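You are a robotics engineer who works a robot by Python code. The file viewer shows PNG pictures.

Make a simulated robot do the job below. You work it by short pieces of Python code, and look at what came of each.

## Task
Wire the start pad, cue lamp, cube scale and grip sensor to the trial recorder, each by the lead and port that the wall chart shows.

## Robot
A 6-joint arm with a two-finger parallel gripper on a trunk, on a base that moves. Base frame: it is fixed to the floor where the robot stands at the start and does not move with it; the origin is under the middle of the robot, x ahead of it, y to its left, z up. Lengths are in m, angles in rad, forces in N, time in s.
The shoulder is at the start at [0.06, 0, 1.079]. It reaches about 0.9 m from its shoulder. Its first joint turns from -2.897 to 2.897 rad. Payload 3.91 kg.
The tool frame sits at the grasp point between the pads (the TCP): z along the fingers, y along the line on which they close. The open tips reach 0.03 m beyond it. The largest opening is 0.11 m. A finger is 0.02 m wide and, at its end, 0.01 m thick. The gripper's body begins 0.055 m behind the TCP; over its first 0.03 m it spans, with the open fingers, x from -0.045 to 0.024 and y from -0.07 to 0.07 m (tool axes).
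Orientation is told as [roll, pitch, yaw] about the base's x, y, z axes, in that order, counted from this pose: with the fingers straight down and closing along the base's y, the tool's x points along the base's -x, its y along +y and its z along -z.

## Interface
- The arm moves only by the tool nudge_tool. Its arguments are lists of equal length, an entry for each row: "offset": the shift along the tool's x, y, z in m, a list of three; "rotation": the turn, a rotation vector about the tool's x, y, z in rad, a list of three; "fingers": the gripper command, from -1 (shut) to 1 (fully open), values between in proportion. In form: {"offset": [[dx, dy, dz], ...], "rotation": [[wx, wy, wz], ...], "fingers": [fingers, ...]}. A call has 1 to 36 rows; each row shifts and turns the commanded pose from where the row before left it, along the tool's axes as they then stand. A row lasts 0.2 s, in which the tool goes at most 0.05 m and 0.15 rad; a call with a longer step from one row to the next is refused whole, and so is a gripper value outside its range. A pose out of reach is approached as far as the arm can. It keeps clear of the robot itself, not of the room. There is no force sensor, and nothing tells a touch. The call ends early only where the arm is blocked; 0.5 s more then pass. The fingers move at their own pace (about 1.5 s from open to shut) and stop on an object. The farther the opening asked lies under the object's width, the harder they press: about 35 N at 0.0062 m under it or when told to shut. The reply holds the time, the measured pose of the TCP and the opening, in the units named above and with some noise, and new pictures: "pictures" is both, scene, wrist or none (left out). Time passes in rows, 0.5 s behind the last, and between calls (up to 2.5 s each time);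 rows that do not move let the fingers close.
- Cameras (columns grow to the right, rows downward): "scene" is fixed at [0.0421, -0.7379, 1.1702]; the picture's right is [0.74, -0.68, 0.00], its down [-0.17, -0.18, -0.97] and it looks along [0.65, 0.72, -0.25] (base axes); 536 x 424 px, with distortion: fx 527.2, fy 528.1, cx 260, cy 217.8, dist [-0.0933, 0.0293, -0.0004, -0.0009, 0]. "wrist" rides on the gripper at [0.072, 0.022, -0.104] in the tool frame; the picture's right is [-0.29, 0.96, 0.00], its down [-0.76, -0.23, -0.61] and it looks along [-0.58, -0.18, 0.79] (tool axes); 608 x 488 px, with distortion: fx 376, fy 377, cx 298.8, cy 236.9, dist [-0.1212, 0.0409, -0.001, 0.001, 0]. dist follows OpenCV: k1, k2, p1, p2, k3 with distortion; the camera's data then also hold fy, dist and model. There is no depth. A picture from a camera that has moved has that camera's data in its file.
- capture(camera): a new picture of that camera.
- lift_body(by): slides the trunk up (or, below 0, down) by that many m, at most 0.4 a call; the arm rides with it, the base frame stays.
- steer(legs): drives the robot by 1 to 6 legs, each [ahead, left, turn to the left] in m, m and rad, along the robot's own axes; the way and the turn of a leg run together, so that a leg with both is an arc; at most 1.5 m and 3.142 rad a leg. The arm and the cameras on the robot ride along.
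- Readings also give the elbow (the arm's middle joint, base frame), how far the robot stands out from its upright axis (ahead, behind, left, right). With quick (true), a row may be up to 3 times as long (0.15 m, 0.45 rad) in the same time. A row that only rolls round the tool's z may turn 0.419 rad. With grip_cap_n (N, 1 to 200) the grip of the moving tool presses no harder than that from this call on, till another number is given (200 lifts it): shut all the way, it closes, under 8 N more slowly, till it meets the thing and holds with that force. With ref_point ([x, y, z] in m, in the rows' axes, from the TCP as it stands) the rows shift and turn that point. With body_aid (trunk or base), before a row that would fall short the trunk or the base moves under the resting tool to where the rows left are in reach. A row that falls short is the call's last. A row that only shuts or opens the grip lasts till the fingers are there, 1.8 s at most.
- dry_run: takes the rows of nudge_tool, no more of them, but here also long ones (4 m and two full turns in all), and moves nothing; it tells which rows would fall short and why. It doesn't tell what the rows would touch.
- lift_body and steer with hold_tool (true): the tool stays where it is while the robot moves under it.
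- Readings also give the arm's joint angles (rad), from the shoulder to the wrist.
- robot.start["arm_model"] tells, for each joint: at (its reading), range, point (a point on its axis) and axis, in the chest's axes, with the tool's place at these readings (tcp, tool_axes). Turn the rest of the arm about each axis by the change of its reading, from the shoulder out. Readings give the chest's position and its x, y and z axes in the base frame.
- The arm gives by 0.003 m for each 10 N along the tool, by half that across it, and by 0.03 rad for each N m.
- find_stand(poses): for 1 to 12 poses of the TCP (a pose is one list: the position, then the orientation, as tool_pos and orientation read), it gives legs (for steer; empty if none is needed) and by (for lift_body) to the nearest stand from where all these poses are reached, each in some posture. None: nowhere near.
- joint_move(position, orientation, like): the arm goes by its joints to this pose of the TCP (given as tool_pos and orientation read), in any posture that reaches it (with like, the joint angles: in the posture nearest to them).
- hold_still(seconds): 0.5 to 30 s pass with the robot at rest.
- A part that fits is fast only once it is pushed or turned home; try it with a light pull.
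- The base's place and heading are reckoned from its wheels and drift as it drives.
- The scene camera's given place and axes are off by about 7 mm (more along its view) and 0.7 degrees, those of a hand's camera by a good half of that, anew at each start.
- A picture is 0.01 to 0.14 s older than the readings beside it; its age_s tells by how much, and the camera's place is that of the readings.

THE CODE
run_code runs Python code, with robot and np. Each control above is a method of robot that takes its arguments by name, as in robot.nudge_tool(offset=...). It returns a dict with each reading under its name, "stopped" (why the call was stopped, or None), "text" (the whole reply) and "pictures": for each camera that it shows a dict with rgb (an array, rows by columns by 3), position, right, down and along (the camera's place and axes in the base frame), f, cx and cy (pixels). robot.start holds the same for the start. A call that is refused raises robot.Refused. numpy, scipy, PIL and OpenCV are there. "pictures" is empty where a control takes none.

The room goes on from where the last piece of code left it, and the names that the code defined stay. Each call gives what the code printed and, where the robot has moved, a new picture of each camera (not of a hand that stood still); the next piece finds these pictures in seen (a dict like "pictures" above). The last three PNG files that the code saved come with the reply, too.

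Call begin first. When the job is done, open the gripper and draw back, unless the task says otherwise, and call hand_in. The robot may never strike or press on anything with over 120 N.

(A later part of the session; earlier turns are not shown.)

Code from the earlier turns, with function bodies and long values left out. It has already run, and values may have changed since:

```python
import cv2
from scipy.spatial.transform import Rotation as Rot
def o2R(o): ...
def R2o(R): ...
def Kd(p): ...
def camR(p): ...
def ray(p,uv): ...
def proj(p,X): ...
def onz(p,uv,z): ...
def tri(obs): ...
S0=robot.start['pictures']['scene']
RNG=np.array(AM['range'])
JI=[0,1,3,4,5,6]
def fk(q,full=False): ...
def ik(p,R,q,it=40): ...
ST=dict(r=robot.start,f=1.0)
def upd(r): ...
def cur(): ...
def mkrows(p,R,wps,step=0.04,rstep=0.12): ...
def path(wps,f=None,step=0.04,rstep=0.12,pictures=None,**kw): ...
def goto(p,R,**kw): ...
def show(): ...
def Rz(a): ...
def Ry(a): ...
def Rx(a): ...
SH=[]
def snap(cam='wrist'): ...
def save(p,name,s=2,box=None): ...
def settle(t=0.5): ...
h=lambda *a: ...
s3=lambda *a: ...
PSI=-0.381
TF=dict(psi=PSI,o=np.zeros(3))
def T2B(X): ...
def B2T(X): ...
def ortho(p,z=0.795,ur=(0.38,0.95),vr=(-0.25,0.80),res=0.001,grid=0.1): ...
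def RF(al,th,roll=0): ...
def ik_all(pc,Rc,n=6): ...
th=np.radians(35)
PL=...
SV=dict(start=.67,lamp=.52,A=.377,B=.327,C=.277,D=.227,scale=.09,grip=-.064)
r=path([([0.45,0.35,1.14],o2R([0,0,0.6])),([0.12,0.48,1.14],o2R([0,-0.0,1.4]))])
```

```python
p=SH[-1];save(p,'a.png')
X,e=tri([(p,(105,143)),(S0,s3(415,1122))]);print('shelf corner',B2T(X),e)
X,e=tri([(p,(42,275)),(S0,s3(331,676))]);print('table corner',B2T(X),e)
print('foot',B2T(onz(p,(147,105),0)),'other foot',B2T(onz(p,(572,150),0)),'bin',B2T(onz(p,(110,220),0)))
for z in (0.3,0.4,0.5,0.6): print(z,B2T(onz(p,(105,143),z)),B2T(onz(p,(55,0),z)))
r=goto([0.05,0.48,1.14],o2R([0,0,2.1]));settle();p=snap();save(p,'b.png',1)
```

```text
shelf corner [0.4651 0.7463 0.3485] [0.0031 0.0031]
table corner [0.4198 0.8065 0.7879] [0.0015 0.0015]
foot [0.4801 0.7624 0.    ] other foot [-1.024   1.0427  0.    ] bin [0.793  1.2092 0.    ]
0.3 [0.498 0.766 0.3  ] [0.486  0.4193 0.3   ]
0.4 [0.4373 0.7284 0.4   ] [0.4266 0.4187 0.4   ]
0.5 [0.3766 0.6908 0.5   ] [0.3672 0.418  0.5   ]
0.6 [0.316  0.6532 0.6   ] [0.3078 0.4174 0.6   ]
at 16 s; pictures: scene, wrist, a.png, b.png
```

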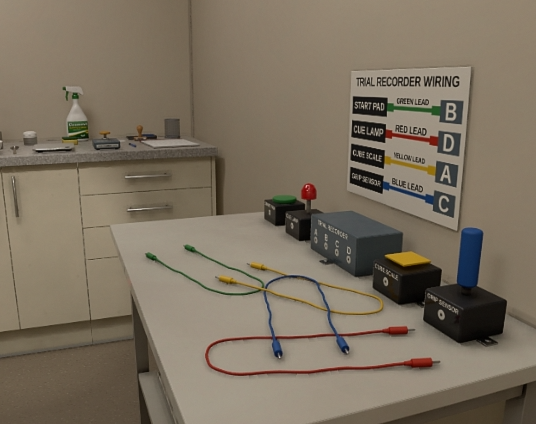

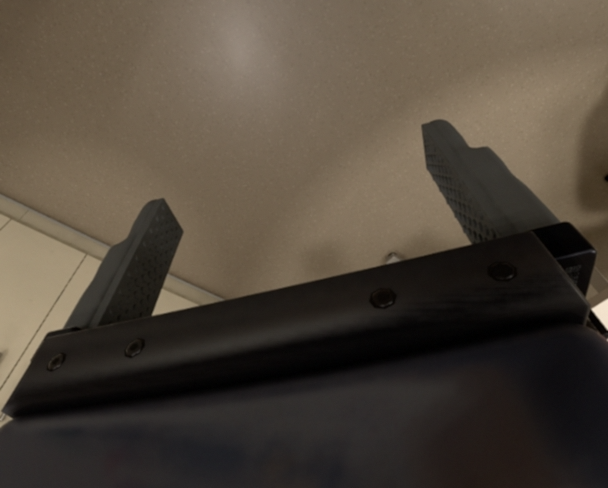

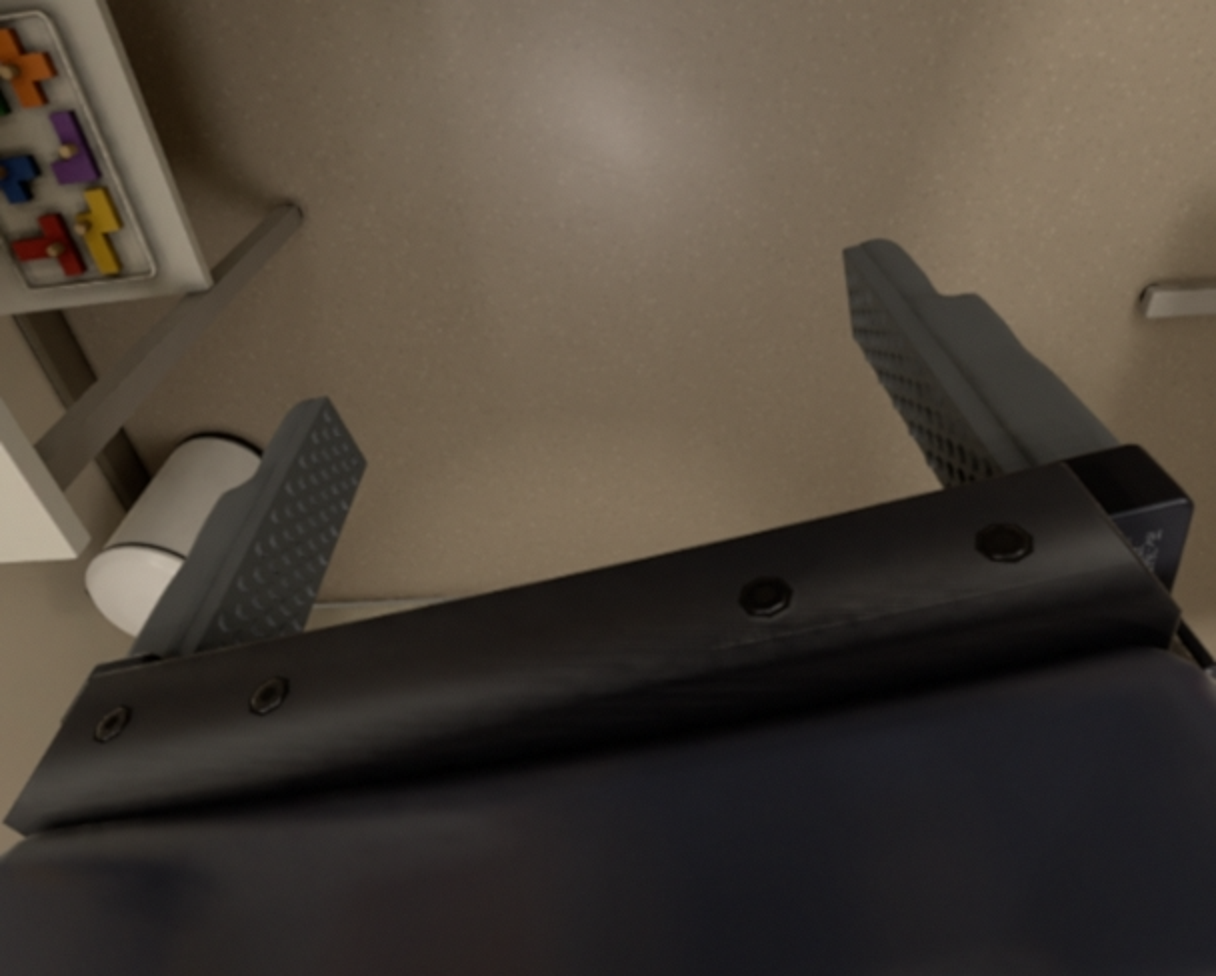

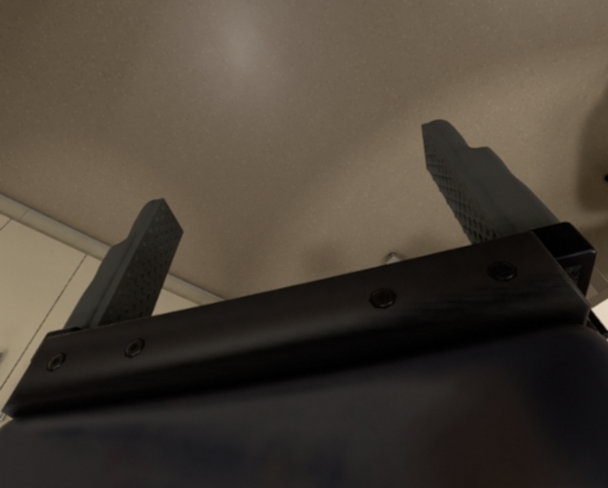

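```python
r=path([([0.3,0.4,1.16],o2R([0,0,1.2])),([0.5,0.0,1.16],o2R([0,0,1.0]))]);show()
def drive(u,v,**kw):
    x,y,hd=ST['r']['robot x, y, heading']
    d=Rz(-hd)@(T2B([u,v,0])-np.array([x,y,0]))
    return upd(robot.steer(legs=[[float(d[0]),float(d[1]),float(TF['psi']-hd)]],**kw))
upd(robot.steer(legs=[[0,0,PSI+0.003]]));show()
drive(0.0,0.5);show()
drive(0.065,0.5);show();print(ST['r']['text'])
```

```text
t 21.2 pos [0.503, -0.0005, 1.1562] ori [-0.002, 0.004, 1.004] open 0.1103 q [0.0, 0.393, 0.0, 1.281, -0.003, 1.468, -1.005] base [0.0009, -0.0008, -0.003] chest [0.0011, 0.0003, 1.0795]
t 22.6 pos [0.4685, -0.1848, 1.1556] ori [0.0, 0.003, 0.629] open 0.1103 q [0.002, 0.391, 0.0, 1.285, -0.002, 1.466, -1.007] base [-0.0012, 0.0001, -0.376] chest [0.0013, -0.0002, 1.0795]
t 25.4 pos [0.6601, 0.2908, 1.1567] ori [-0.001, 0.004, 0.627] open 0.1103 q [0.002, 0.391, 0.0, 1.285, -0.003, 1.466, -1.007] base [0.1881, 0.4787, -0.378] chest [0.1947, 0.4778, 1.079]
t 26.7 pos [0.719, 0.2503, 1.1562] ori [-0.001, 0.003, 0.627] open 0.1103 q [0.0, 0.391, 0.0, 1.285, -0.003, 1.466, -1.005] base [0.2523, 0.4365, -0.382] chest [0.2528, 0.4367, 1.0796]
clock: 26.7
tool_pos: [0.719, 0.2503, 1.1562]
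orientation: [-0.001, 0.003, 0.627]
opening: 0.1103
joint angles: [0.0, 0.391, 0.0, 1.285, -0.003, 1.466, -1.005]
elbow: [0.4116, 0.3745, 1.4288]
trunk travel left (down, up): [-0.519, 0.071]
robot x, y, heading: [0.2523, 0.4365, -0.382]
stands out: [0.568, 0.296, 0.296, 0.296]
chest position: [0.2528, 0.4367, 1.0796]
chest axes: [[0.9288, -0.3706, -0.0008], [0.3706, 0.9288, -0.0004], [0.0009, 0.0001, 1.0]]
at 27 s; pictures: scene, wrist
```

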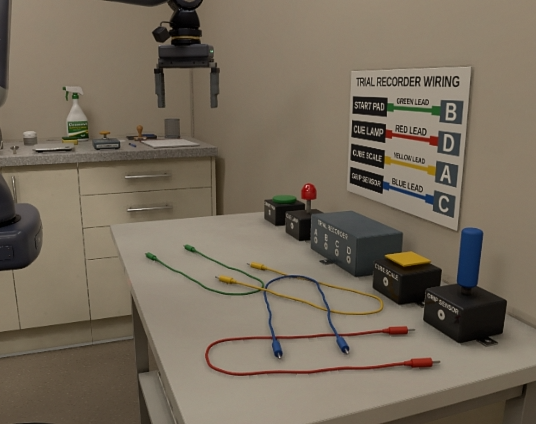

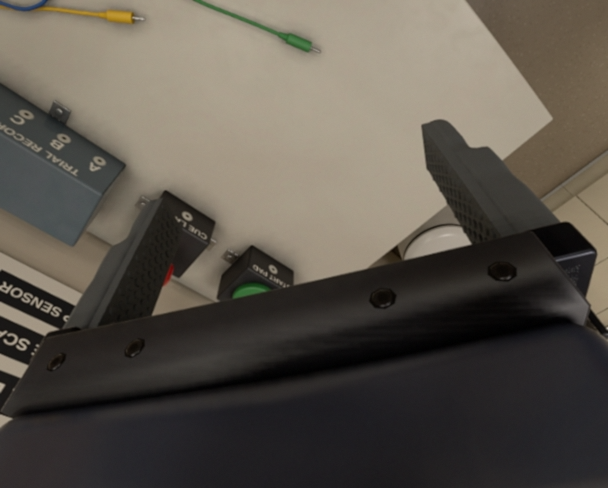

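```python
D2=np.pi/180
def P2R(P): return Rz(TF['psi'])@RF(P[3]*D2,P[4]*D2,P[5]*D2)
def curP(ref=(0,0,0),pose=None):
    p,R=pose or cur();q=ST['r']['joint angles']
    a,ro,t=Rot.from_matrix(Rz(-TF['psi'])@R@np.diag([1.,-1,-1])).as_euler('ZXY')
    est=np.pi-q[0]-q[6]-0.6*q[4]
    a+=2*np.pi*np.round((est-a)/(2*np.pi))
    return np.r_[B2T(p+R@np.array(ref)),a/D2,-t/D2,ro/D2]
def Pw(Ps,ref=(0,0,0),step=0.035,rstep=6.5,P0=None):
    P0=curP(ref) if P0 is None else P0;w=[]
    for P in Ps:
        P=np.array(P,float)
        n=max(1,int(np.ceil(max(np.linalg.norm(P[:3]-P0[:3])/step,np.linalg.norm(P[3:]-P0[3:])/rstep))))
        for i in range(1,n+1):
            Q=P0+(P-P0)*i/n;R=P2R(Q);w.append((T2B(Q[:3])-R@np.array(ref),R))
        P0=P
    return w
def sim(w,verbose=False):
    r=ST['r'];q=np.array(r['joint angles']);c=np.array(r['chest position']);CR=np.array(r['chest axes']).T
    ok=True;mx=0
    for p,R in w:
        q1,e=ik(CR.T@(p-c),CR.T@R,q);mx=max(mx,np.abs(q1-q).max());q=q1
        m=min((q-RNG[:,0])[JI].min(),(RNG[:,1]-q)[JI].min())
        if e>1e-3 or m<0.02 or q[3]<0.15:
            ok=False
            if verbose: print('bad',B2T(p),q.round(2),round(e,4))
    return ok,q,mx
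def go(Ps,ref=(0,0,0),f=None,step=0.035,rstep=6.5,P0=None,pose=None,wait=0.5,**kw):
    if np.ndim(Ps)==1: Ps=[Ps]
    w=Pw(Ps,ref,step,rstep,P0=curP(ref,pose) if P0 is None else P0)
    ok,q,mx=sim(w,True)
    if not ok or mx>0.5: raise RuntimeError('path not feasible %s %s'%(q.round(2),mx))
    if f is not None: ST['f']=f
    p,R=pose or cur();off,rot=mkrows(p,R,w,0.049,0.149)
    for i in range(0,len(off),36):
        r=upd(robot.nudge_tool(offset=off[i:i+36],rotation=rot[i:i+36],fingers=[ST['f']]*len(off[i:i+36]),**kw))
        if r.get('stopped'): raise RuntimeError(r['text'])
    if wait: settle(wait)
upd(robot.lift_body(by=-0.10));show();print(curP())
go([[0.62,0.42,1.03,120,20,0],[0.72,0.33,0.95,0,35,0]]);show();print(curP())
p=snap();save(p,'a.png')
```

```text
t 28.5 pos [0.7173, 0.2501, 1.0576] ori [-0.001, 0.003, 0.627] open 0.1103 q [0.002, 0.391, 0.0, 1.285, -0.003, 1.468, -1.007] base [0.2523, 0.4365, -0.382] chest [0.2519, 0.4373, 0.9789]
[  0.5729   0.4989   1.0576 237.7543   0.1719   0.0573]
t 37.4 pos [0.7922, 0.0369, 0.9487] ori [0.003, 0.609, 2.768] open 0.1103 q [0.346, 0.681, 0.0, 1.306, 0.349, 0.602, 2.56] base [0.2523, 0.4365, -0.382] chest [0.252, 0.4369, 0.9789]
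[ 0.7217  0.3288  0.9487  0.3261 34.8933 -0.141 ]
at 37 s; pictures: scene, wrist, a.png
```

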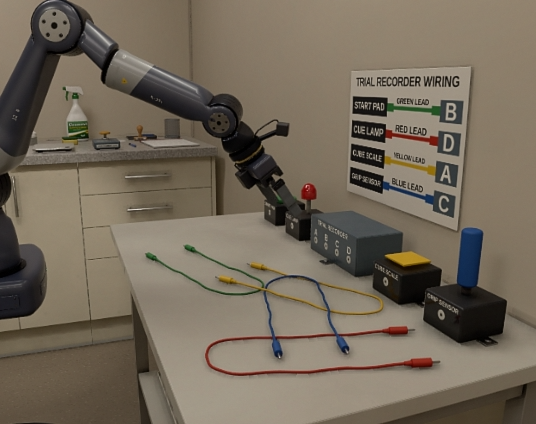

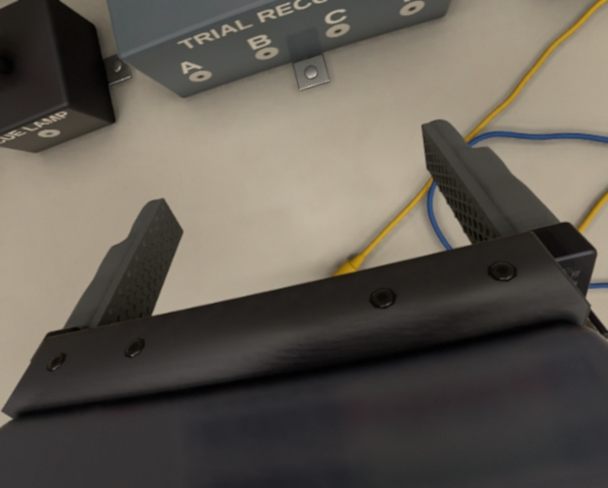

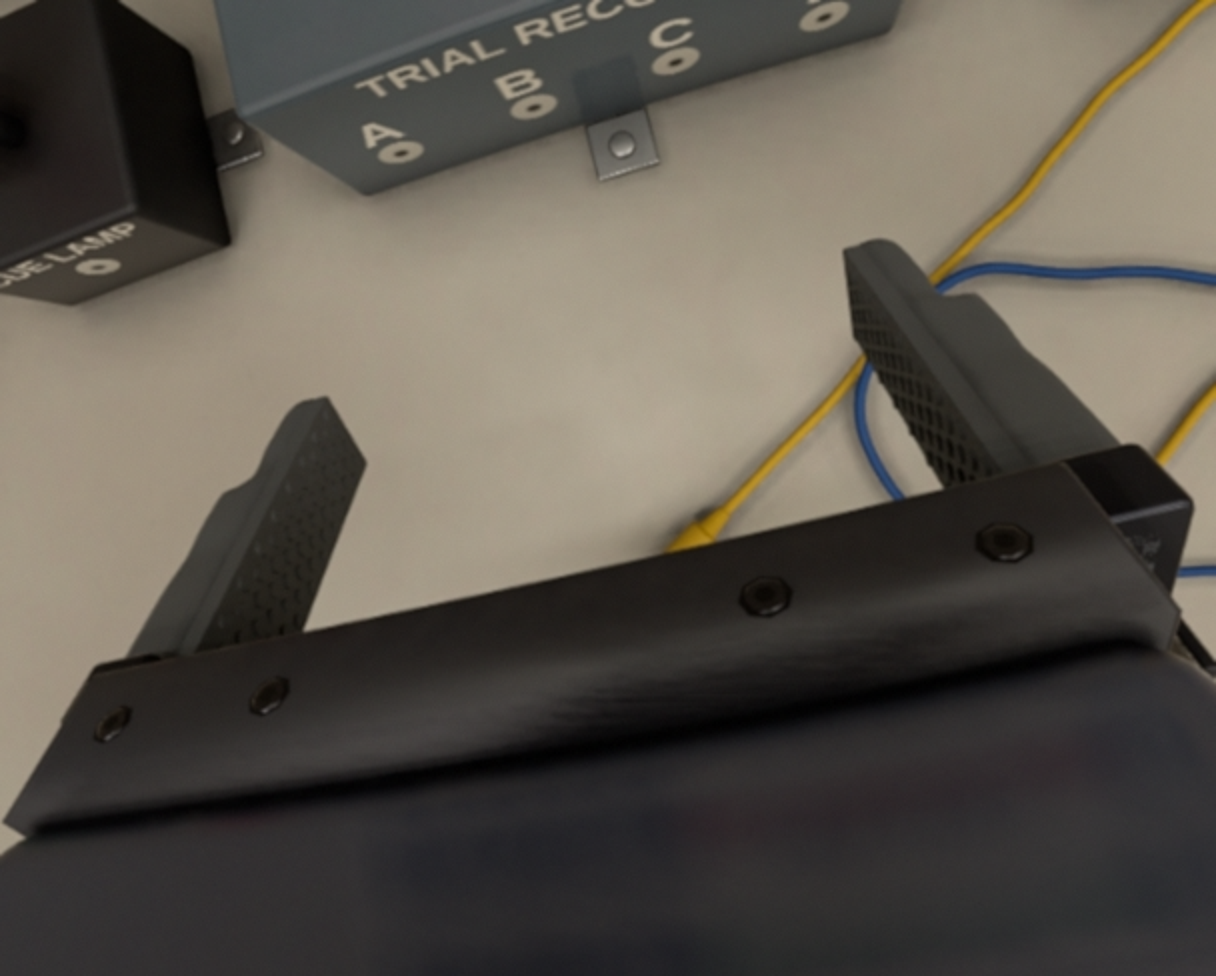

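```python
from scipy.optimize import least_squares
def projv(p,X):
    Xc=(X-p['position'])@camR(p)
    x=Xc[...,0]/Xc[...,2];y=Xc[...,1]/Xc[...,2];r2=x*x+y*y;k1,k2,p1,p2,k3=p['dist']
    g=1+k1*r2+k2*r2*r2
    return np.stack([p['f']*(x*g+2*p1*x*y+p2*(r2+2*x*x))+p['cx'],p['fy']*(y*g+p1*(r2+2*y*y)+2*p2*x*y)+p['cy']],-1)
def rectify(p,O,ex,ey,hw,hh,res):
    a=np.arange(-round(hw/res),round(hw/res)+1)*res;b=np.arange(-round(hh/res),round(hh/res)+1)*res
    X=O+a[None,:,None]*np.array(ex)+b[:,None,None]*np.array(ey)
    uv=projv(p,X).astype('f')
    return cv2.remap(p['rgb'],uv[...,0],uv[...,1],cv2.INTER_CUBIC)
def ringfind(p,Xb,hw=0.022,RO=0.0072,RI=0.0023):
    res=0.00025;ex=-Rz(TF['psi'])[:,1];ey=np.array([0,0,-1.])
    im=rectify(p,Xb,ex,ey,hw,hw,res);g=im.astype('f').mean(2)
    n=int(0.0092/res);yy,xx=np.mgrid[-n:n+1,-n:n+1]*res;rr=np.hypot(xx,yy)
    T=cv2.GaussianBlur(((rr<RO)&(rr>RI)).astype('f'),(0,0),2.0)
    m=cv2.matchTemplate(g,T,cv2.TM_CCOEFF_NORMED)
    j,i=np.unravel_index(m.argmax(),m.shape);s=m[j,i];di=dj=0
    if 0<i<m.shape[1]-1 and 0<j<m.shape[0]-1:
        di=0.5*(m[j,i-1]-m[j,i+1])/(m[j,i-1]-2*s+m[j,i+1]);dj=0.5*(m[j-1,i]-m[j+1,i])/(m[j-1,i]-2*s+m[j+1,i])
    c=(g.shape[0]-1)/2
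    X=Xb+(i+di+n-c)*res*ex+(j+dj+n-c)*res*ey
    return projv(p,X),s,im,(i+di+n,j+dj+n)
SK={n:np.array([0.848,v,0.821]) for n,v in SV.items()}
CAL=[SH[-1]]
for P in [[0.77,0.33,0.90,0,35,0],[0.76,0.36,0.88,15,45,0],[0.72,0.40,0.90,-5,50,-8],[0.76,0.30,0.92,35,35,0],[0.74,0.27,0.93,30,45,15],[0.78,0.38,0.93,15,25,0],[0.70,0.36,0.93,10,55,0],[0.77,0.27,0.89,-10,40,0],[0.76,0.40,0.90,20,40,-15],[0.72,0.33,0.96,60,30,-15],[0.73,0.33,0.96,90,20,-25],[0.79,0.35,0.87,5,35,0]]:
    try:
        go(P,wait=1.0);CAL.append(snap());print(curP()-P)
    except RuntimeError as e: print(P,e)
rows=[]
for p in CAL:
    row=[]
    for n in ['lamp','A','B','C','D']:
        uv,s,im,c=ringfind(p,T2B(SK[n]));im=im.copy()
        cv2.circle(im,(int(c[0]),int(c[1])),29,(255,0,0),1);cv2.putText(im,'%.2f'%s,(2,15),0,0.6,(255,255,0),1);row.append(cv2.resize(im,(110,110)))
    rows.append(np.vstack(row))
save(np.hstack(rows),'a.png',1)
```

```text
[-0.0023 -0.0013 -0.0013 -0.1467  0.1803  0.3278]
[ 0.0033 -0.0007  0.     -0.0691 -0.3091 -0.1629]
[0.72, 0.4, 0.9, -5, 50, -8] path not feasible [ 0.16  0.69  0.    1.61  0.71 -0.06  2.28] 0.7881025959488908
[-0.0012  0.0016  0.0014 -0.0815  0.0651 -0.0938]
[-0.0012  0.0015 -0.0026  0.1553  0.2451 -0.0277]
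[ 0.0014 -0.0002  0.0046 -0.0559 -0.4201  0.0521]
[-0.0007 -0.0021 -0.0038 -0.3306  0.2905 -0.0653]
[0.0026 0.0008 0.0013 0.1849 0.0498 0.0877]
[-0.0023  0.0014  0.0003 -0.0258 -0.0749  0.0984]
[-0.0002 -0.0003  0.0007  0.0788 -0.2652 -0.2385]
[ 0.0015  0.0006 -0.0019 -0.1916  0.4116  0.1477]
[-0.0013  0.0007  0.0018  0.156  -0.2783 -0.2826]
at 67 s; pictures: scene, wrist, a.png
```

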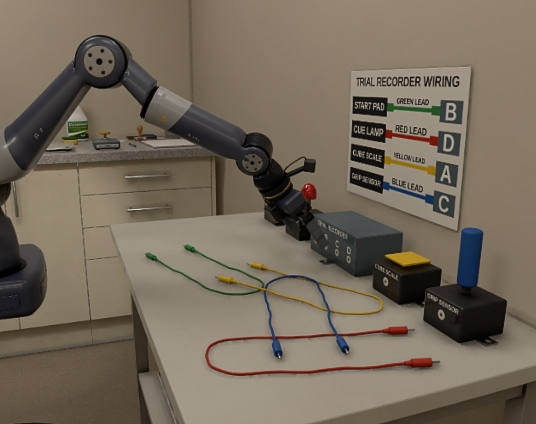

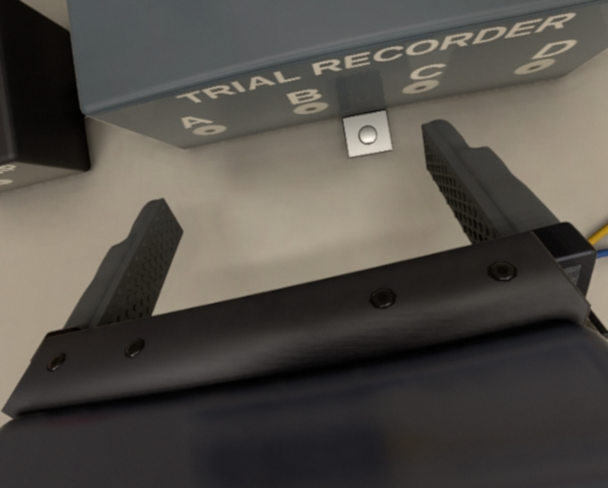

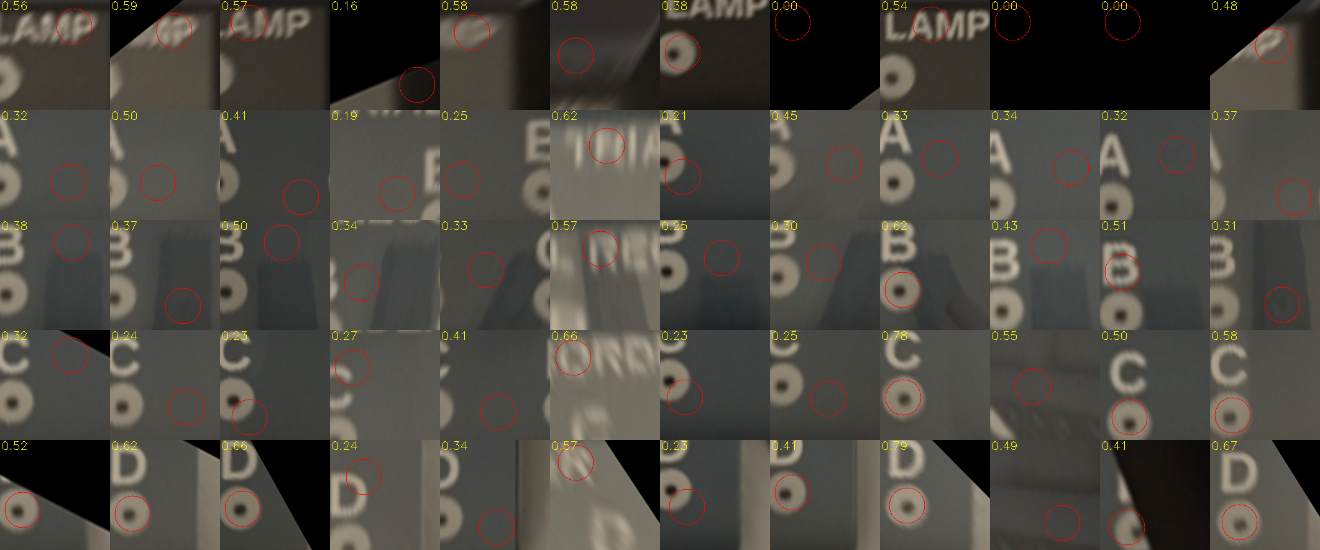

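```python
def ring(p,Xb,hw=0.022): return ringfind(p,Xb,hw,RO=0.0082,RI=0.0021)
for n,v in dict(lamp=0.540,A=0.396,B=0.349,C=0.302,D=0.255).items(): SK[n]=np.array([0.846,v,0.820])
# first get them by triangulating the clear views
for n,uv1,uv2 in [('A',(200,76),(208,130)),('B',(267,53),(311,108)),('C',(338,31),(421,87)),('D',(412,8),(535,67))]:
    X,e=tri([(CAL[0],uv1),(CAL[-1],uv2)]);print(n,B2T(X),e)
NM=['lamp','A','B','C','D']
def sheet(cams,pos,hw=0.028,thr=0.8):
    rows=[];obs=[]
    for k,p in enumerate(cams):
        row=[]
        for n in pos:
            uv,s,im,c=ring(p,pos[n],hw);im=im.copy()
            if s>thr and 6<uv[0]<602 and 6<uv[1]<480: obs.append((k,n,uv,s))
            cv2.circle(im,(int(c[0]),int(c[1])),33,(255,0,0),1);im=cv2.resize(im,(110,110));cv2.putText(im,'%.2f'%s,(2,15),0,0.5,(255,255,0),1);row.append(im)
        rows.append(np.vstack(row))
    return obs,np.hstack(rows)
obs,im=sheet(CAL,{n:T2B(SK[n]) for n in NM},0.034);save(im,'a.png',1);print(len(obs))
```

```text
A [0.8431 0.396  0.8232] [0.0002 0.0002]
B [0.8434 0.3447 0.8232] [0.0001 0.0001]
C [0.8433 0.2942 0.8233] [0.0003 0.0003]
D [0.843  0.2445 0.8253] [0.0001 0.0001]
46
at 67 s; pictures: a.png
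```

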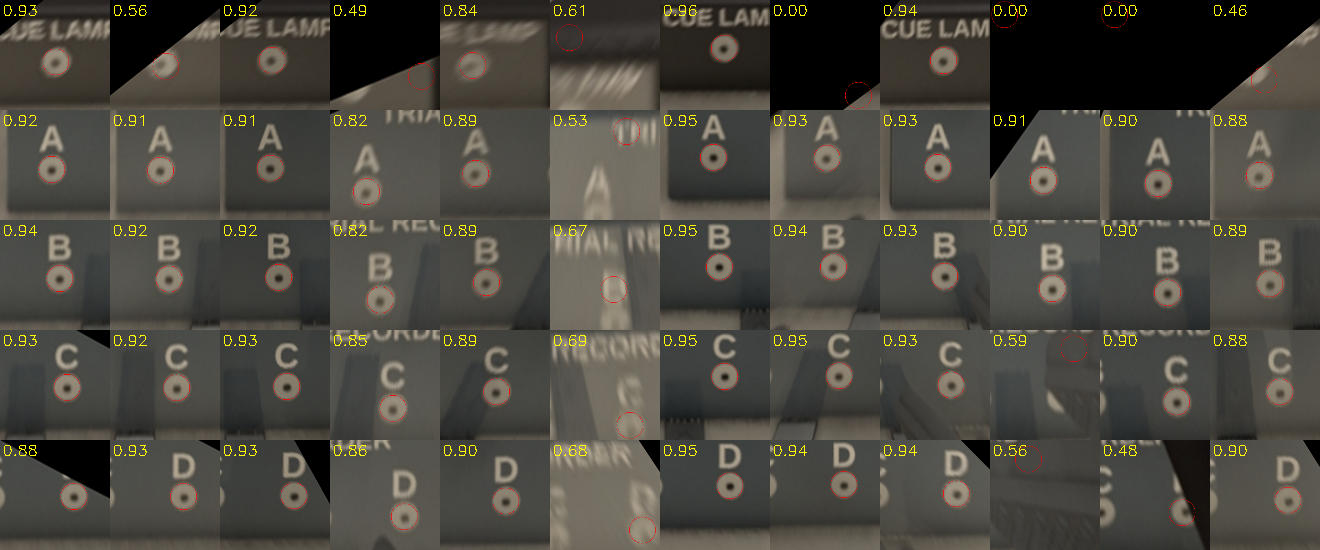

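```python
TC=np.array([0.072,0.022,-0.104])
al=-TC/np.linalg.norm(TC)
RC_=np.mean([p['tR'].T@camR(p) for p in CAL],0);u_,s_,vt_=np.linalg.svd(RC_);RC=u_@vt_
print(RC, np.mean([p['tR'].T@(p['position']-p['tp']) for p in CAL],0))
for p in CAL:
    print(((p['position']-p['tR']@TC)-p['tp'])*1000,Rot.from_matrix(camR(p)@RC.T@p['tR'].T).as_rotvec()*1000)
def toolcam(p):
    R=camR(p)@RC.T;return p['position']-R@TC,R
def corr(p,x,mode='cam'):
    t,R=toolcam(p) if mode=='cam' else (p['tp'],p['tR'])
    Rc=R@RC@Rot.from_rotvec(x[3:6]).as_matrix()
    q=dict(p);q.update(position=t+R@(TC+x[:3]),right=Rc[:,0],down=Rc[:,1],along=Rc[:,2]);return q
def BA(mode):
    def res(x):
        cs=[corr(p,x,mode) for p in CAL]
        return np.r_[np.concatenate([projv(cs[k],x[6+3*NM.index(n):9+3*NM.index(n)])-uv for k,n,uv,s in obs]),x[:3]/0.004*0.3,x[3:6]/0.007*0.3]
    x0=np.r_[np.zeros(6),np.concatenate([T2B(SK[n]) for n in NM])]
    r=least_squares(res,x0,x_scale=0.001)
    e=r.fun[:-6].reshape(-1,2);print(mode,'rms',np.sqrt((e**2).mean()),'x',r.x[:6]*1000)
    print('sd',np.sqrt(np.diag(np.linalg.inv(r.jac.T@r.jac)))[:9]*1000*np.sqrt((e**2).mean()))
    print(B2T(r.x[6:].reshape(-1,3)))
    for k in range(len(CAL)):
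        ee=[e[i] for i,o in enumerate(obs) if o[0]==k]
        if ee: print(k,len(ee),np.mean(ee,0).round(2),np.std(ee,0).round(2))
    return r.x
xc=BA('cam');xt=BA('tool')
```

```text
[[-0.2903 -0.7597 -0.5819]
 [ 0.9569 -0.2307 -0.1763]
 [-0.0003 -0.608   0.7939]] [ 0.0732  0.0218 -0.1039]
[0.2571 1.3187 1.3559] [-0.1059  0.4832 -1.048 ]
[1.6968 1.0714 0.2414] [-1.7316  0.0313 -2.0632]
[0.4968 1.1517 1.7669] [ 0.9115  1.2349 -1.6784]
[-0.2398  1.3117  0.6757] [ 1.2727 -0.1939  1.2404]
[ 0.886  -0.9292  2.1525] [-0.5995  0.9536 -1.9299]
[ 0.7958 -0.1829 -0.1049] [0.9785 1.136  2.4416]
[ 1.4026 -0.5982  0.5682] [-0.2451 -0.6573 -0.0543]
[ 2.2926 -1.7     0.6947] [0.7062 0.6691 0.3787]
[ 1.9636 -0.1003 -0.0857] [-0.0313  0.4815  1.3294]
[ 1.8752 -0.913  -0.369 ] [-0.0849 -1.0251  1.7721]
[0.3521 1.1369 1.3247] [-0.4747  1.1252 -0.7583]
[ 0.9894 -0.4397  0.202 ] [-0.4211 -2.6565  0.0297]
cam rms 0.8015790186066087 x [ 2.1507  3.9007 -9.217  -0.5397  3.7189 -3.5219]
sd [0.6842 0.6423 0.6212 1.9852 2.3542 2.1276 1.0188 0.8188 1.1442]
[[0.8378 0.5267 0.8325]
 [0.8396 0.3912 0.832 ]
 [0.8403 0.3407 0.8316]
 [0.8407 0.29   0.8316]
 [0.8413 0.2395 0.8317]]
0 5 [ 0.2  -0.92] [0.17 0.02]
1 4 [ 0.66 -0.59] [0.4  0.11]
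2 5 [ 0.18 -1.23] [0.14 0.16]
3 4 [ 0.96 -0.74] [0.12 0.07]
4 5 [-0.97 -0.04] [0.25 0.26]
6 5 [0.16 0.29] [0.24 0.14]
7 4 [0.52 1.36] [0.09 0.14]
8 5 [-0.62  1.42] [0.1  0.23]
9 2 [-0.92  1.26] [0.01 0.09]
10 3 [ 0.64 -0.11] [0.08 0.09]
11 4 [-0.78  0.16] [0.37 0.16]
tool rms 0.7540427041276442 x [ 2.2976  1.862  -7.2974  0.2199  8.3138 -1.4948]
sd [0.638  0.5969 0.5778 1.8629 2.2002 1.9964 0.9539 0.7623 1.0731]
[[0.8385 0.5272 0.8292]
 [0.8391 0.3911 0.8307]
 [0.8395 0.341  0.8308]
 [0.8399 0.2907 0.8313]
 [0.8402 0.2406 0.8317]]
0 5 [-0.91  0.88] [0.22 0.22]
1 4 [-0.51 -0.03] [0.14 0.07]
2 5 [-0.21  0.15] [0.53 0.11]
3 4 [-1.35  1.11] [0.12 0.07]
4 5 [ 0.5  -1.34] [0.15 0.26]
6 5 [ 0.85 -0.23] [0.11 0.3 ]
7 4 [ 0.32 -0.51] [0.05 0.05]
8 5 [-0.39  0.56] [0.44 0.12]
9 2 [1.05 0.45] [0.1  0.08]
10 3 [ 0.52 -0.53] [0.08 0.23]
11 4 [ 0.84 -0.4 ] [0.37 0.18]
at 67 s; pictures: none, as the robot has not moved
```

```python
def grip(f,n=1,**kw):
    ST['f']=f
    return upd(robot.nudge_tool(offset=[[0,0,0]]*n,rotation=[[0,0,0]]*n,fingers=[f]*n,**kw))
go([0.72,0.50,0.93,30,35,0])
FP=[]
for f in [1,0.4,-0.2,-0.6,-1]:
    grip(f);settle();FP.append(snap());print(f,ST['r']['opening'],ST['r']['tool_pos'],ST['r']['orientation'],FP[-1]['position'])
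def tipuv(p,x,pts):
    Rc=RC@Rot.from_rotvec(x[3:6]).as_matrix()
    q=dict(p);q.update(position=TC+x[:3],right=Rc[:,0],down=Rc[:,1],along=Rc[:,2]);return projv(q,np.array(pts,float))
tiles=[]
for p in FP:
    row=[]
    for sg in (1,-1):
        pts=[[0.01,sg*p['open']/2,0.03],[-0.01,sg*p['open']/2,0.03]]
        uv=tipuv(p,np.zeros(6),pts);c=uv.mean(0).astype(int);x0,y0=c[0]-35,c[1]-40
        t=cv2.resize(p['rgb'][y0:y0+80,x0:x0+70],None,fx=4,fy=4,interpolation=cv2.INTER_CUBIC);t=np.clip(t*1.5,0,255).astype('u1')
        for a in uv: cv2.circle(t,tuple(((a-[x0,y0]+0.5)*4).astype(int).tolist()),2,(255,0,0),-1)
        for a in tipuv(p,xt,pts): cv2.circle(t,tuple(((a-[x0,y0]+0.5)*4).astype(int).tolist()),2,(0,255,0),-1)
        cv2.putText(t,'%d,%d'%(x0,y0),(2,15),0,0.5,(255,255,0),1);row.append(t)
    tiles.append(np.vstack(row))
save(np.hstack(tiles),'a.png',1)
```

```text
1 0.1103 [0.8548, 0.1972, 0.9309] [-0.003, 0.612, -3.0] [0.8572 0.1749 1.0568]
0.4 0.077 [0.8551, 0.1974, 0.9307] [0.005, 0.619, -2.995] [0.8568 0.1758 1.057 ]
-0.2 0.0441 [0.8546, 0.1973, 0.9309] [0.006, 0.616, -2.998] [0.8564 0.1757 1.0573]
-0.6 0.0218 [0.855, 0.1972, 0.9302] [0.006, 0.616, -2.998] [0.857  0.1764 1.0586]
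-1 0.0001 [0.8545, 0.1971, 0.9304] [0.006, 0.614, -2.998] [0.8566 0.1763 1.0588]
at 75 s; pictures: scene, wrist, a.png
```

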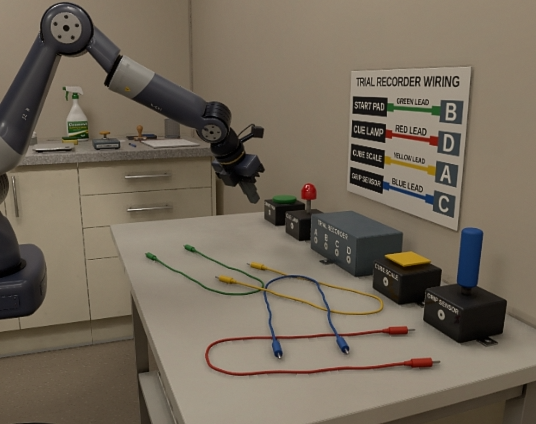

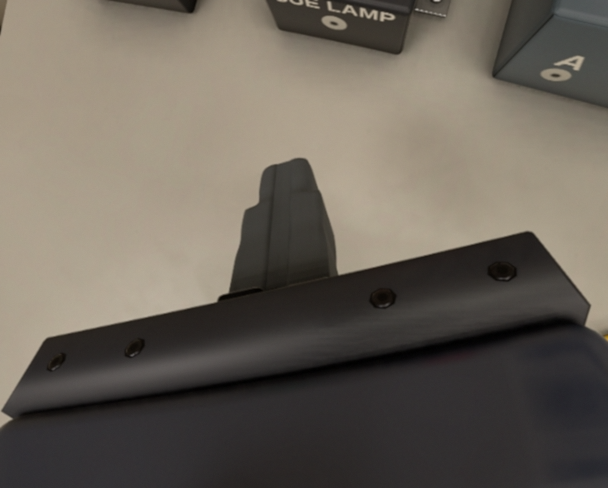

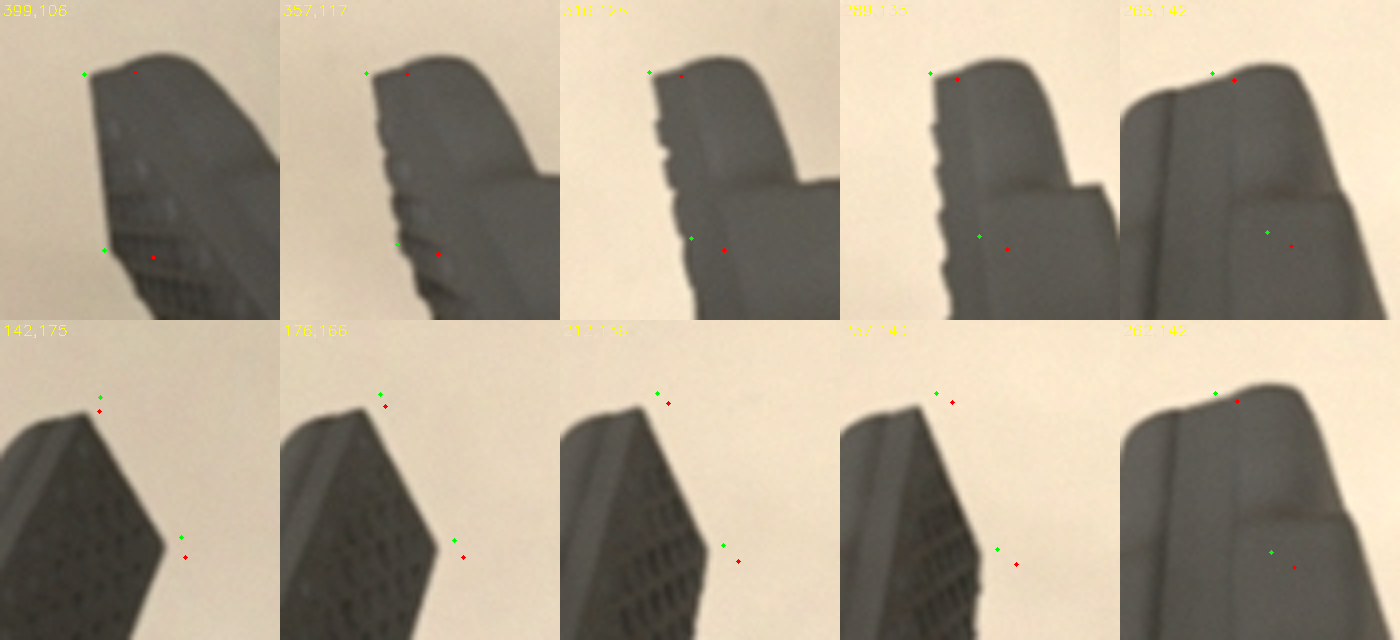

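```python
for n,X in zip(NM,B2T(xt[6:].reshape(-1,3))): SK[n]=X
for p in FP:
    uv,s,_,_=ring(p,T2B(SK['lamp']));uv2,s2,_,_=ring(p,T2B(SK['A']))
    print(uv,uv2,round(s,2),round(s2,2),'cam',uv-projv(corr(p,xc),T2B(SK['lamp'])),'tool',uv-projv(corr(p,xt,'tool'),T2B(SK['lamp'])),camR(p)[:,2])
FO=[]
for k,sg,fx,o,c in [(0,1,1,(399,106),(91,75)),(0,1,-1,(399,106),(110,249)),(1,1,1,(357,117),(93,76)),(2,1,1,(316,129),(93,77)),(3,1,1,(289,135),(94,78)),
  (0,-1,1,(142,175),(87,92)),(0,-1,-1,(142,175),(166,227)),(1,-1,1,(176,166),(82,87)),(1,-1,-1,(176,166),(158,229)),(2,-1,1,(212,156),(80,86)),(2,-1,-1,(212,156),(148,232)),(3,-1,1,(237,149),(79,86)),(3,-1,-1,(237,149),(141,233))]:
    FO.append((FP[k]['open'],sg,fx,np.array(o)+np.array(c)/4-0.5))
def fres(x,g):
    return np.concatenate([tipuv(FP[0],x,[fx*g[0],sg*(op/2+g[1]),g[2]])-uv for op,sg,fx,uv in FO])
r=least_squares(lambda z:np.r_[fres(z[:6],z[6:])/0.3,z[:3]/0.004,z[3:6]/0.007,(z[6]-0.01)/0.001,z[7]/0.001,(z[8]-0.03)/0.0005],np.r_[np.zeros(6),0.01,0,0.03],x_scale=0.001)
print(r.x*1000,np.sqrt(np.diag(np.linalg.inv(r.jac.T@r.jac)))*1000,fres(r.x[:6],r.x[6:]).round(2))
```

```text
[334.7626  22.5982] [556.8718  74.1929] 0.97 0.94 cam [ 2.4362 -1.9524] tool [ 1.3581 -2.1827] [-0.045   0.1752 -0.9835]
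[334.3983  24.4208] [555.5191  76.3324] 0.97 0.95 cam [ 3.1268 -2.716 ] tool [ 1.2113 -2.7828] [-0.0384  0.1684 -0.985 ]
[334.1259  23.6111] [555.0513  75.4725] 0.97 0.95 cam [ 3.0972 -2.7615] tool [ 2.126  -2.3619] [-0.0393  0.1683 -0.9849]
[333.9223  23.3847] [555.6021  75.4605] 0.97 0.95 cam [ 0.9886 -4.0514] tool [ 2.0917 -2.6831] [-0.0406  0.1698 -0.9846]
[333.6624  22.6051] [555.1003  74.6101] 0.97 0.95 cam [ 0.9784 -3.987 ] tool [ 2.1562 -2.403 ] [-0.0416  0.1698 -0.9846]
[ 2.2221  3.4997 -5.7725 -2.3666  2.3952  3.0451  9.6713  1.0768 30.0902] [0.8552 0.5543 0.7165 5.6054 3.6179 1.5071 0.0542 0.0814 0.4962] [-0.03  0.34  0.32 -0.31 -0.39  0.27  0.06 -0.94 -0.06  0.25 -0.42 -0.14 -0.04 -0.18  0.49  0.11  0.07 -0.28  0.07  0.11 -0.14  0.12  0.08 -0.03  0.01  0.68]
at 75 s; pictures: none, as the robot has not moved
```

```python
def mixpose(p,w=0.4):
    t,R=toolcam(p)
    t=t-p['tR']@np.array([0.0006,-0.0002,0.0001])*0
    return p['tp']*(1-w)+t*w,Rot.from_rotvec(w*Rot.from_matrix(R@p['tR'].T).as_rotvec()).as_matrix()@p['tR']
def mkcam(p,t,R,x):
    Rc=R@RC@Rot.from_rotvec(x[3:6]).as_matrix()
    q=dict(p);q.update(position=t+R@(TC+x[:3]),right=Rc[:,0],down=Rc[:,1],along=Rc[:,2],t=t,R=R);return q
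CAL2=CAL+[FP[0],FP[3]]
obs,im=sheet([corr(p,xt,'tool') for p in CAL2],{n:T2B(SK[n]) for n in NM},0.015,0.87);print(len(obs))
def JBA(w,sp=0.0005,sr=0.001):
    ps=[mixpose(p,w) for p in CAL2];N=len(ps)
    def res(z):
        x=z[:6];g=z[6:9];X=z[9:24].reshape(-1,3);d=z[24:].reshape(N,6)
        cs=[mkcam(p,t+dd[:3],Rot.from_rotvec(dd[3:]).as_matrix()@R,x) for p,(t,R),dd in zip(CAL2,ps,d)]
        return np.r_[np.concatenate([projv(cs[k],X[NM.index(n)])-uv for k,n,uv,s in obs])/0.15,fres(x,g)/0.35,x[:3]/0.004,x[3:]/0.007,(g-[0.01,0,0.03])/[0.001,0.001,0.0007],(d/np.r_[[sp]*3,[sr]*3]).ravel()]
    r=least_squares(res,np.r_[xt[:6],0.01,0.001,0.03,xt[6:],np.zeros(6*N)],x_scale=0.001)
    print('w',w,'cost',2*r.cost,'x',r.x[:9]*1000);print('sd',np.sqrt(np.diag(np.linalg.inv(r.jac.T@r.jac)))[:15]*1000)
    print('img rms',r.fun[:2*len(obs)].std()*0.15,'pose rms',r.x[24:].reshape(N,6).std(0)*1000);print(B2T(r.x[9:24].reshape(-1,3)).T)
    return r.x
for w in (0,0.25,0.5,0.75): z=JBA(w)
```

```text
49
w 0 cost 71.1800334589059 x [ 2.0536  3.4844 -6.0644 -1.8013  2.1702  3.1383  9.6546  1.0421 29.7031]
sd [0.3123 0.2637 0.5852 1.6467 1.5517 0.9624 0.0541 0.0894 0.5098 0.5149 0.321  0.7896 0.3815 0.2105 0.6106]
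img rms 0.04283676205273316 pose rms [0.2897 0.5321 0.4211 0.3596 0.2255 0.5068]
[[0.8389 0.8396 0.8398 0.84   0.8402]
 [0.5255 0.3904 0.3404 0.2902 0.2403]
 [0.8307 0.8304 0.8302 0.8302 0.8303]]
w 0.25 cost 54.69187168157845 x [ 2.1147  3.4659 -6.2345 -1.963   2.4289  2.9687  9.661   1.053  29.5717]
sd [0.3124 0.2638 0.5853 1.646  1.5514 0.9623 0.0541 0.0895 0.5098 0.5153 0.3211 0.7905 0.3816 0.2106 0.6111]
img rms 0.03700367763108278 pose rms [0.2165 0.375  0.367  0.2919 0.2133 0.3883]
[[0.8391 0.8397 0.84   0.8402 0.8404]
 [0.5258 0.3906 0.3405 0.2903 0.2403]
 [0.8308 0.8305 0.8303 0.8304 0.8304]]
w 0.5 cost 50.6892957785357 x [ 2.1755  3.4468 -6.4046 -2.1208  2.6899  2.7989  9.6674  1.064  29.4407]
sd [0.3125 0.2638 0.5855 1.6452 1.5511 0.9623 0.0541 0.0895 0.5099 0.5156 0.3212 0.7913 0.3818 0.2107 0.6116]
img rms 0.03437702033988059 pose rms [0.2694 0.2856 0.3509 0.261  0.2239 0.2931]
[[0.8392 0.8399 0.8403 0.8405 0.8407]
 [0.526  0.3907 0.3406 0.2904 0.2402]
 [0.831  0.8307 0.8305 0.8305 0.8305]]
w 0.75 cost 59.16956071830966 x [ 2.2359  3.4271 -6.5745 -2.2747  2.9533  2.6287  9.6737  1.0749 29.3102]
sd [0.3125 0.2639 0.5856 1.6444 1.5508 0.9622 0.0542 0.0896 0.51   0.516  0.3214 0.7922 0.3819 0.2108 0.6121]
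img rms 0.035678846932753375 pose rms [0.4012 0.3256 0.3776 0.2791 0.2544 0.2499]
[[0.8394 0.8401 0.8405 0.8407 0.841 ]
 [0.5262 0.3909 0.3407 0.2904 0.2402]
 [0.8311 0.8308 0.8306 0.8306 0.8306]]
at 75 s; pictures: none, as the robot has not moved
```

```python
z=JBA(0.5);HE=z[:6].copy();GF=z[6:9].copy()
for n,X in zip(NM,B2T(z[9:24].reshape(-1,3))): SK[n]=X
def wsnap():
    p=snap();t,R=mixpose(p,0.5);q=mkcam(p,t,R,HE);q['raw']=p;ST['w']=q;return q
def pose(): return ST['w']['t'],ST['w']['R']
grip(-0.2)
Y=[]
for P in [[0.70,0.32,0.92,124,35,0],[0.70,0.32,0.87,124,35,0],[0.66,0.30,0.87,124,35,-25],[0.70,0.33,0.87,100,15,10]]:
    go(P);Y.append(wsnap())
save(np.vstack([np.hstack([y['rgb'][:300] for y in Y[:2]]),np.hstack([y['rgb'][:300] for y in Y[2:]])]),'a.png',1.3)
```

```text
w 0.5 cost 50.6892957785357 x [ 2.1755  3.4468 -6.4046 -2.1208  2.6899  2.7989  9.6674  1.064  29.4407]
sd [0.3125 0.2638 0.5855 1.6452 1.5511 0.9623 0.0541 0.0895 0.5099 0.5156 0.3212 0.7913 0.3818 0.2107 0.6116]
img rms 0.03437702033988059 pose rms [0.2694 0.2856 0.3509 0.261  0.2239 0.2931]
[[0.8392 0.8399 0.8403 0.8405 0.8407]
 [0.526  0.3907 0.3406 0.2904 0.2402]
 [0.831  0.8307 0.8305 0.8305 0.8305]]
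bad [0.7013 0.3321 0.9207] [0.41 1.31 0.   0.21 0.42 2.08 0.8 ] 0.0
bad [0.7  0.32 0.92] [ 0.41  1.42  0.   -0.02  0.4   2.23  0.73] 0.0
Traceback (most recent call last):
  File "code19", line 10, in <module>
    go(P);Y.append(wsnap())
    ~~^^^
  File "code12", line 33, in go
    if not ok or mx>0.5: raise RuntimeError('path not feasible %s %s'%(q.round(2),mx))
                         ^^^^^^^^^^^^^^^^^^^^^^^^^^^^^^^^^^^^^^^^^^^^^^^^^^^^^^^^^^^^^
RuntimeError: path not feasible [ 0.41  1.42  0.   -0.02  0.4   2.23  0.73] 0.23272701777782728
at 76 s; pictures: scene, wrist
```

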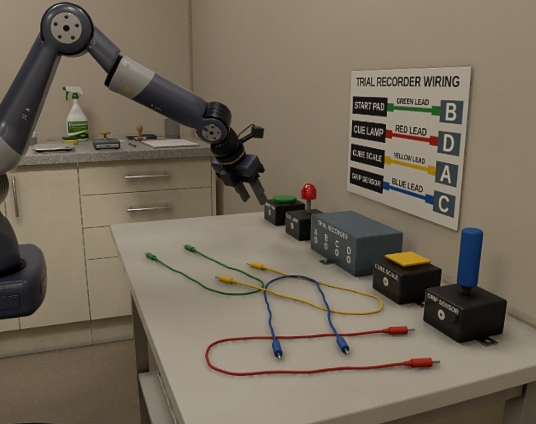

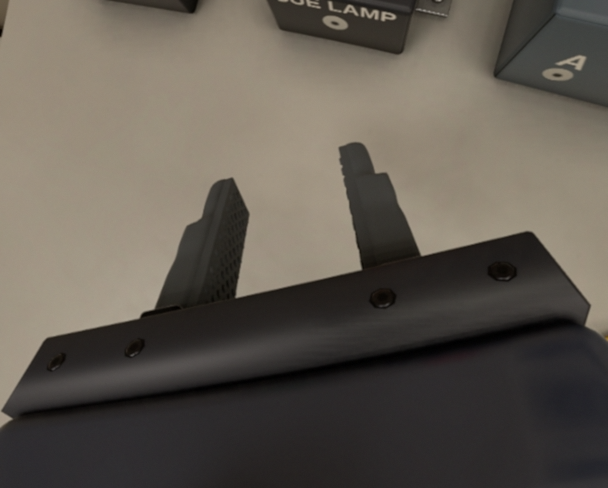

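```python
Y=[]
for P in [[0.66,0.35,0.92,124,35,0],[0.67,0.35,0.87,124,35,0],[0.66,0.34,0.88,124,30,25],[0.69,0.36,0.87,100,15,0]]:
    go(P);Y.append(wsnap())
save(np.vstack([np.hstack([y['rgb'][:300] for y in Y[:2]]),np.hstack([y['rgb'][:300] for y in Y[2:]])]),'a.png',1.3)
```

```text
bad [0.6653 0.345  0.8757] [0.35 1.25 0.   0.46 0.19 2.   0.72] 0.0
bad [0.6627 0.3425 0.8778] [0.33 1.28 0.   0.39 0.11 2.08 0.77] 0.0
bad [0.66 0.34 0.88] [0.3  1.32 0.   0.32 0.03 2.16 0.8 ] 0.0
Traceback (most recent call last):
  File "code20", line 4, in <module>
    go(P);Y.append(wsnap())
    ~~^^^
  File "code12", line 33, in go
    if not ok or mx>0.5: raise RuntimeError('path not feasible %s %s'%(q.round(2),mx))
                         ^^^^^^^^^^^^^^^^^^^^^^^^^^^^^^^^^^^^^^^^^^^^^^^^^^^^^^^^^^^^^
RuntimeError: path not feasible [0.3  1.32 0.   0.32 0.03 2.16 0.8 ] 0.08246613389070978
at 81 s; pictures: scene, wrist
```

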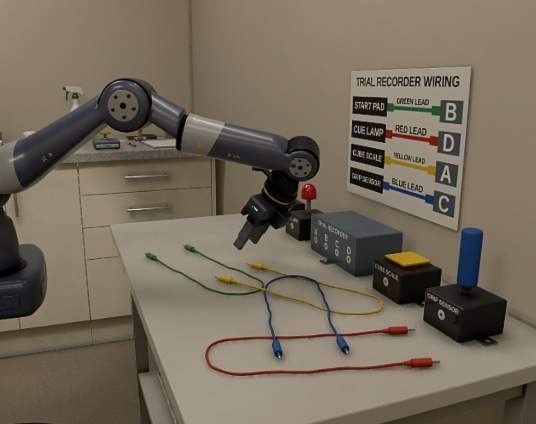

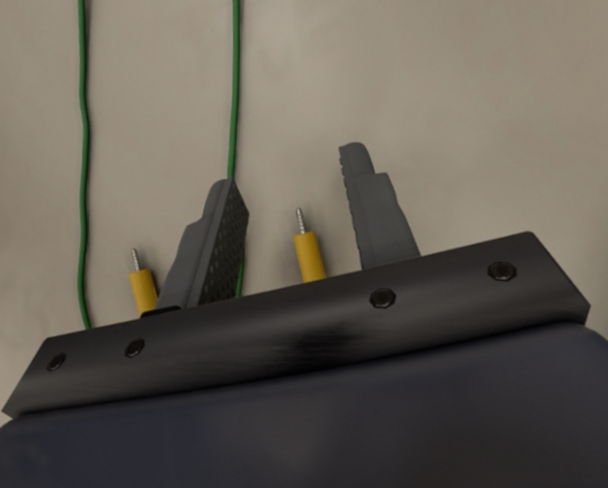

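```python
for P in [[0.69,0.33,0.87,124,35,-25],[0.69,0.32,0.87,100,15,0],[0.685,0.32,0.855,124,35,0]]:
    go(P);Y.append(wsnap())
def crop(p,c,hw=45,hh=55,s=4,gain=1.2):
    x0,y0=int(c[0])-hw,int(c[1])-hh
    im=cv2.copyMakeBorder(p['rgb'],200,200,200,200,cv2.BORDER_CONSTANT)[y0+200:y0+200+2*hh,x0+200:x0+200+2*hw]
    t=np.clip(cv2.resize(im,None,fx=s,fy=s,interpolation=cv2.INTER_CUBIC)*gain,0,255).astype('u1')
    cv2.putText(t,'%d,%d'%(x0,y0),(2,15),0,0.5,(255,255,0),1);return t,np.array([x0,y0])
X0=onz(Y[1],(305,235),0.806);print(B2T(X0))
save(np.hstack([crop(y,projv(y,X0),38,60)[0] for y in Y]),'a.png',1)
```

```text
[0.669  0.3412 0.806 ]
at 87 s; pictures: scene, wrist, a.png
```

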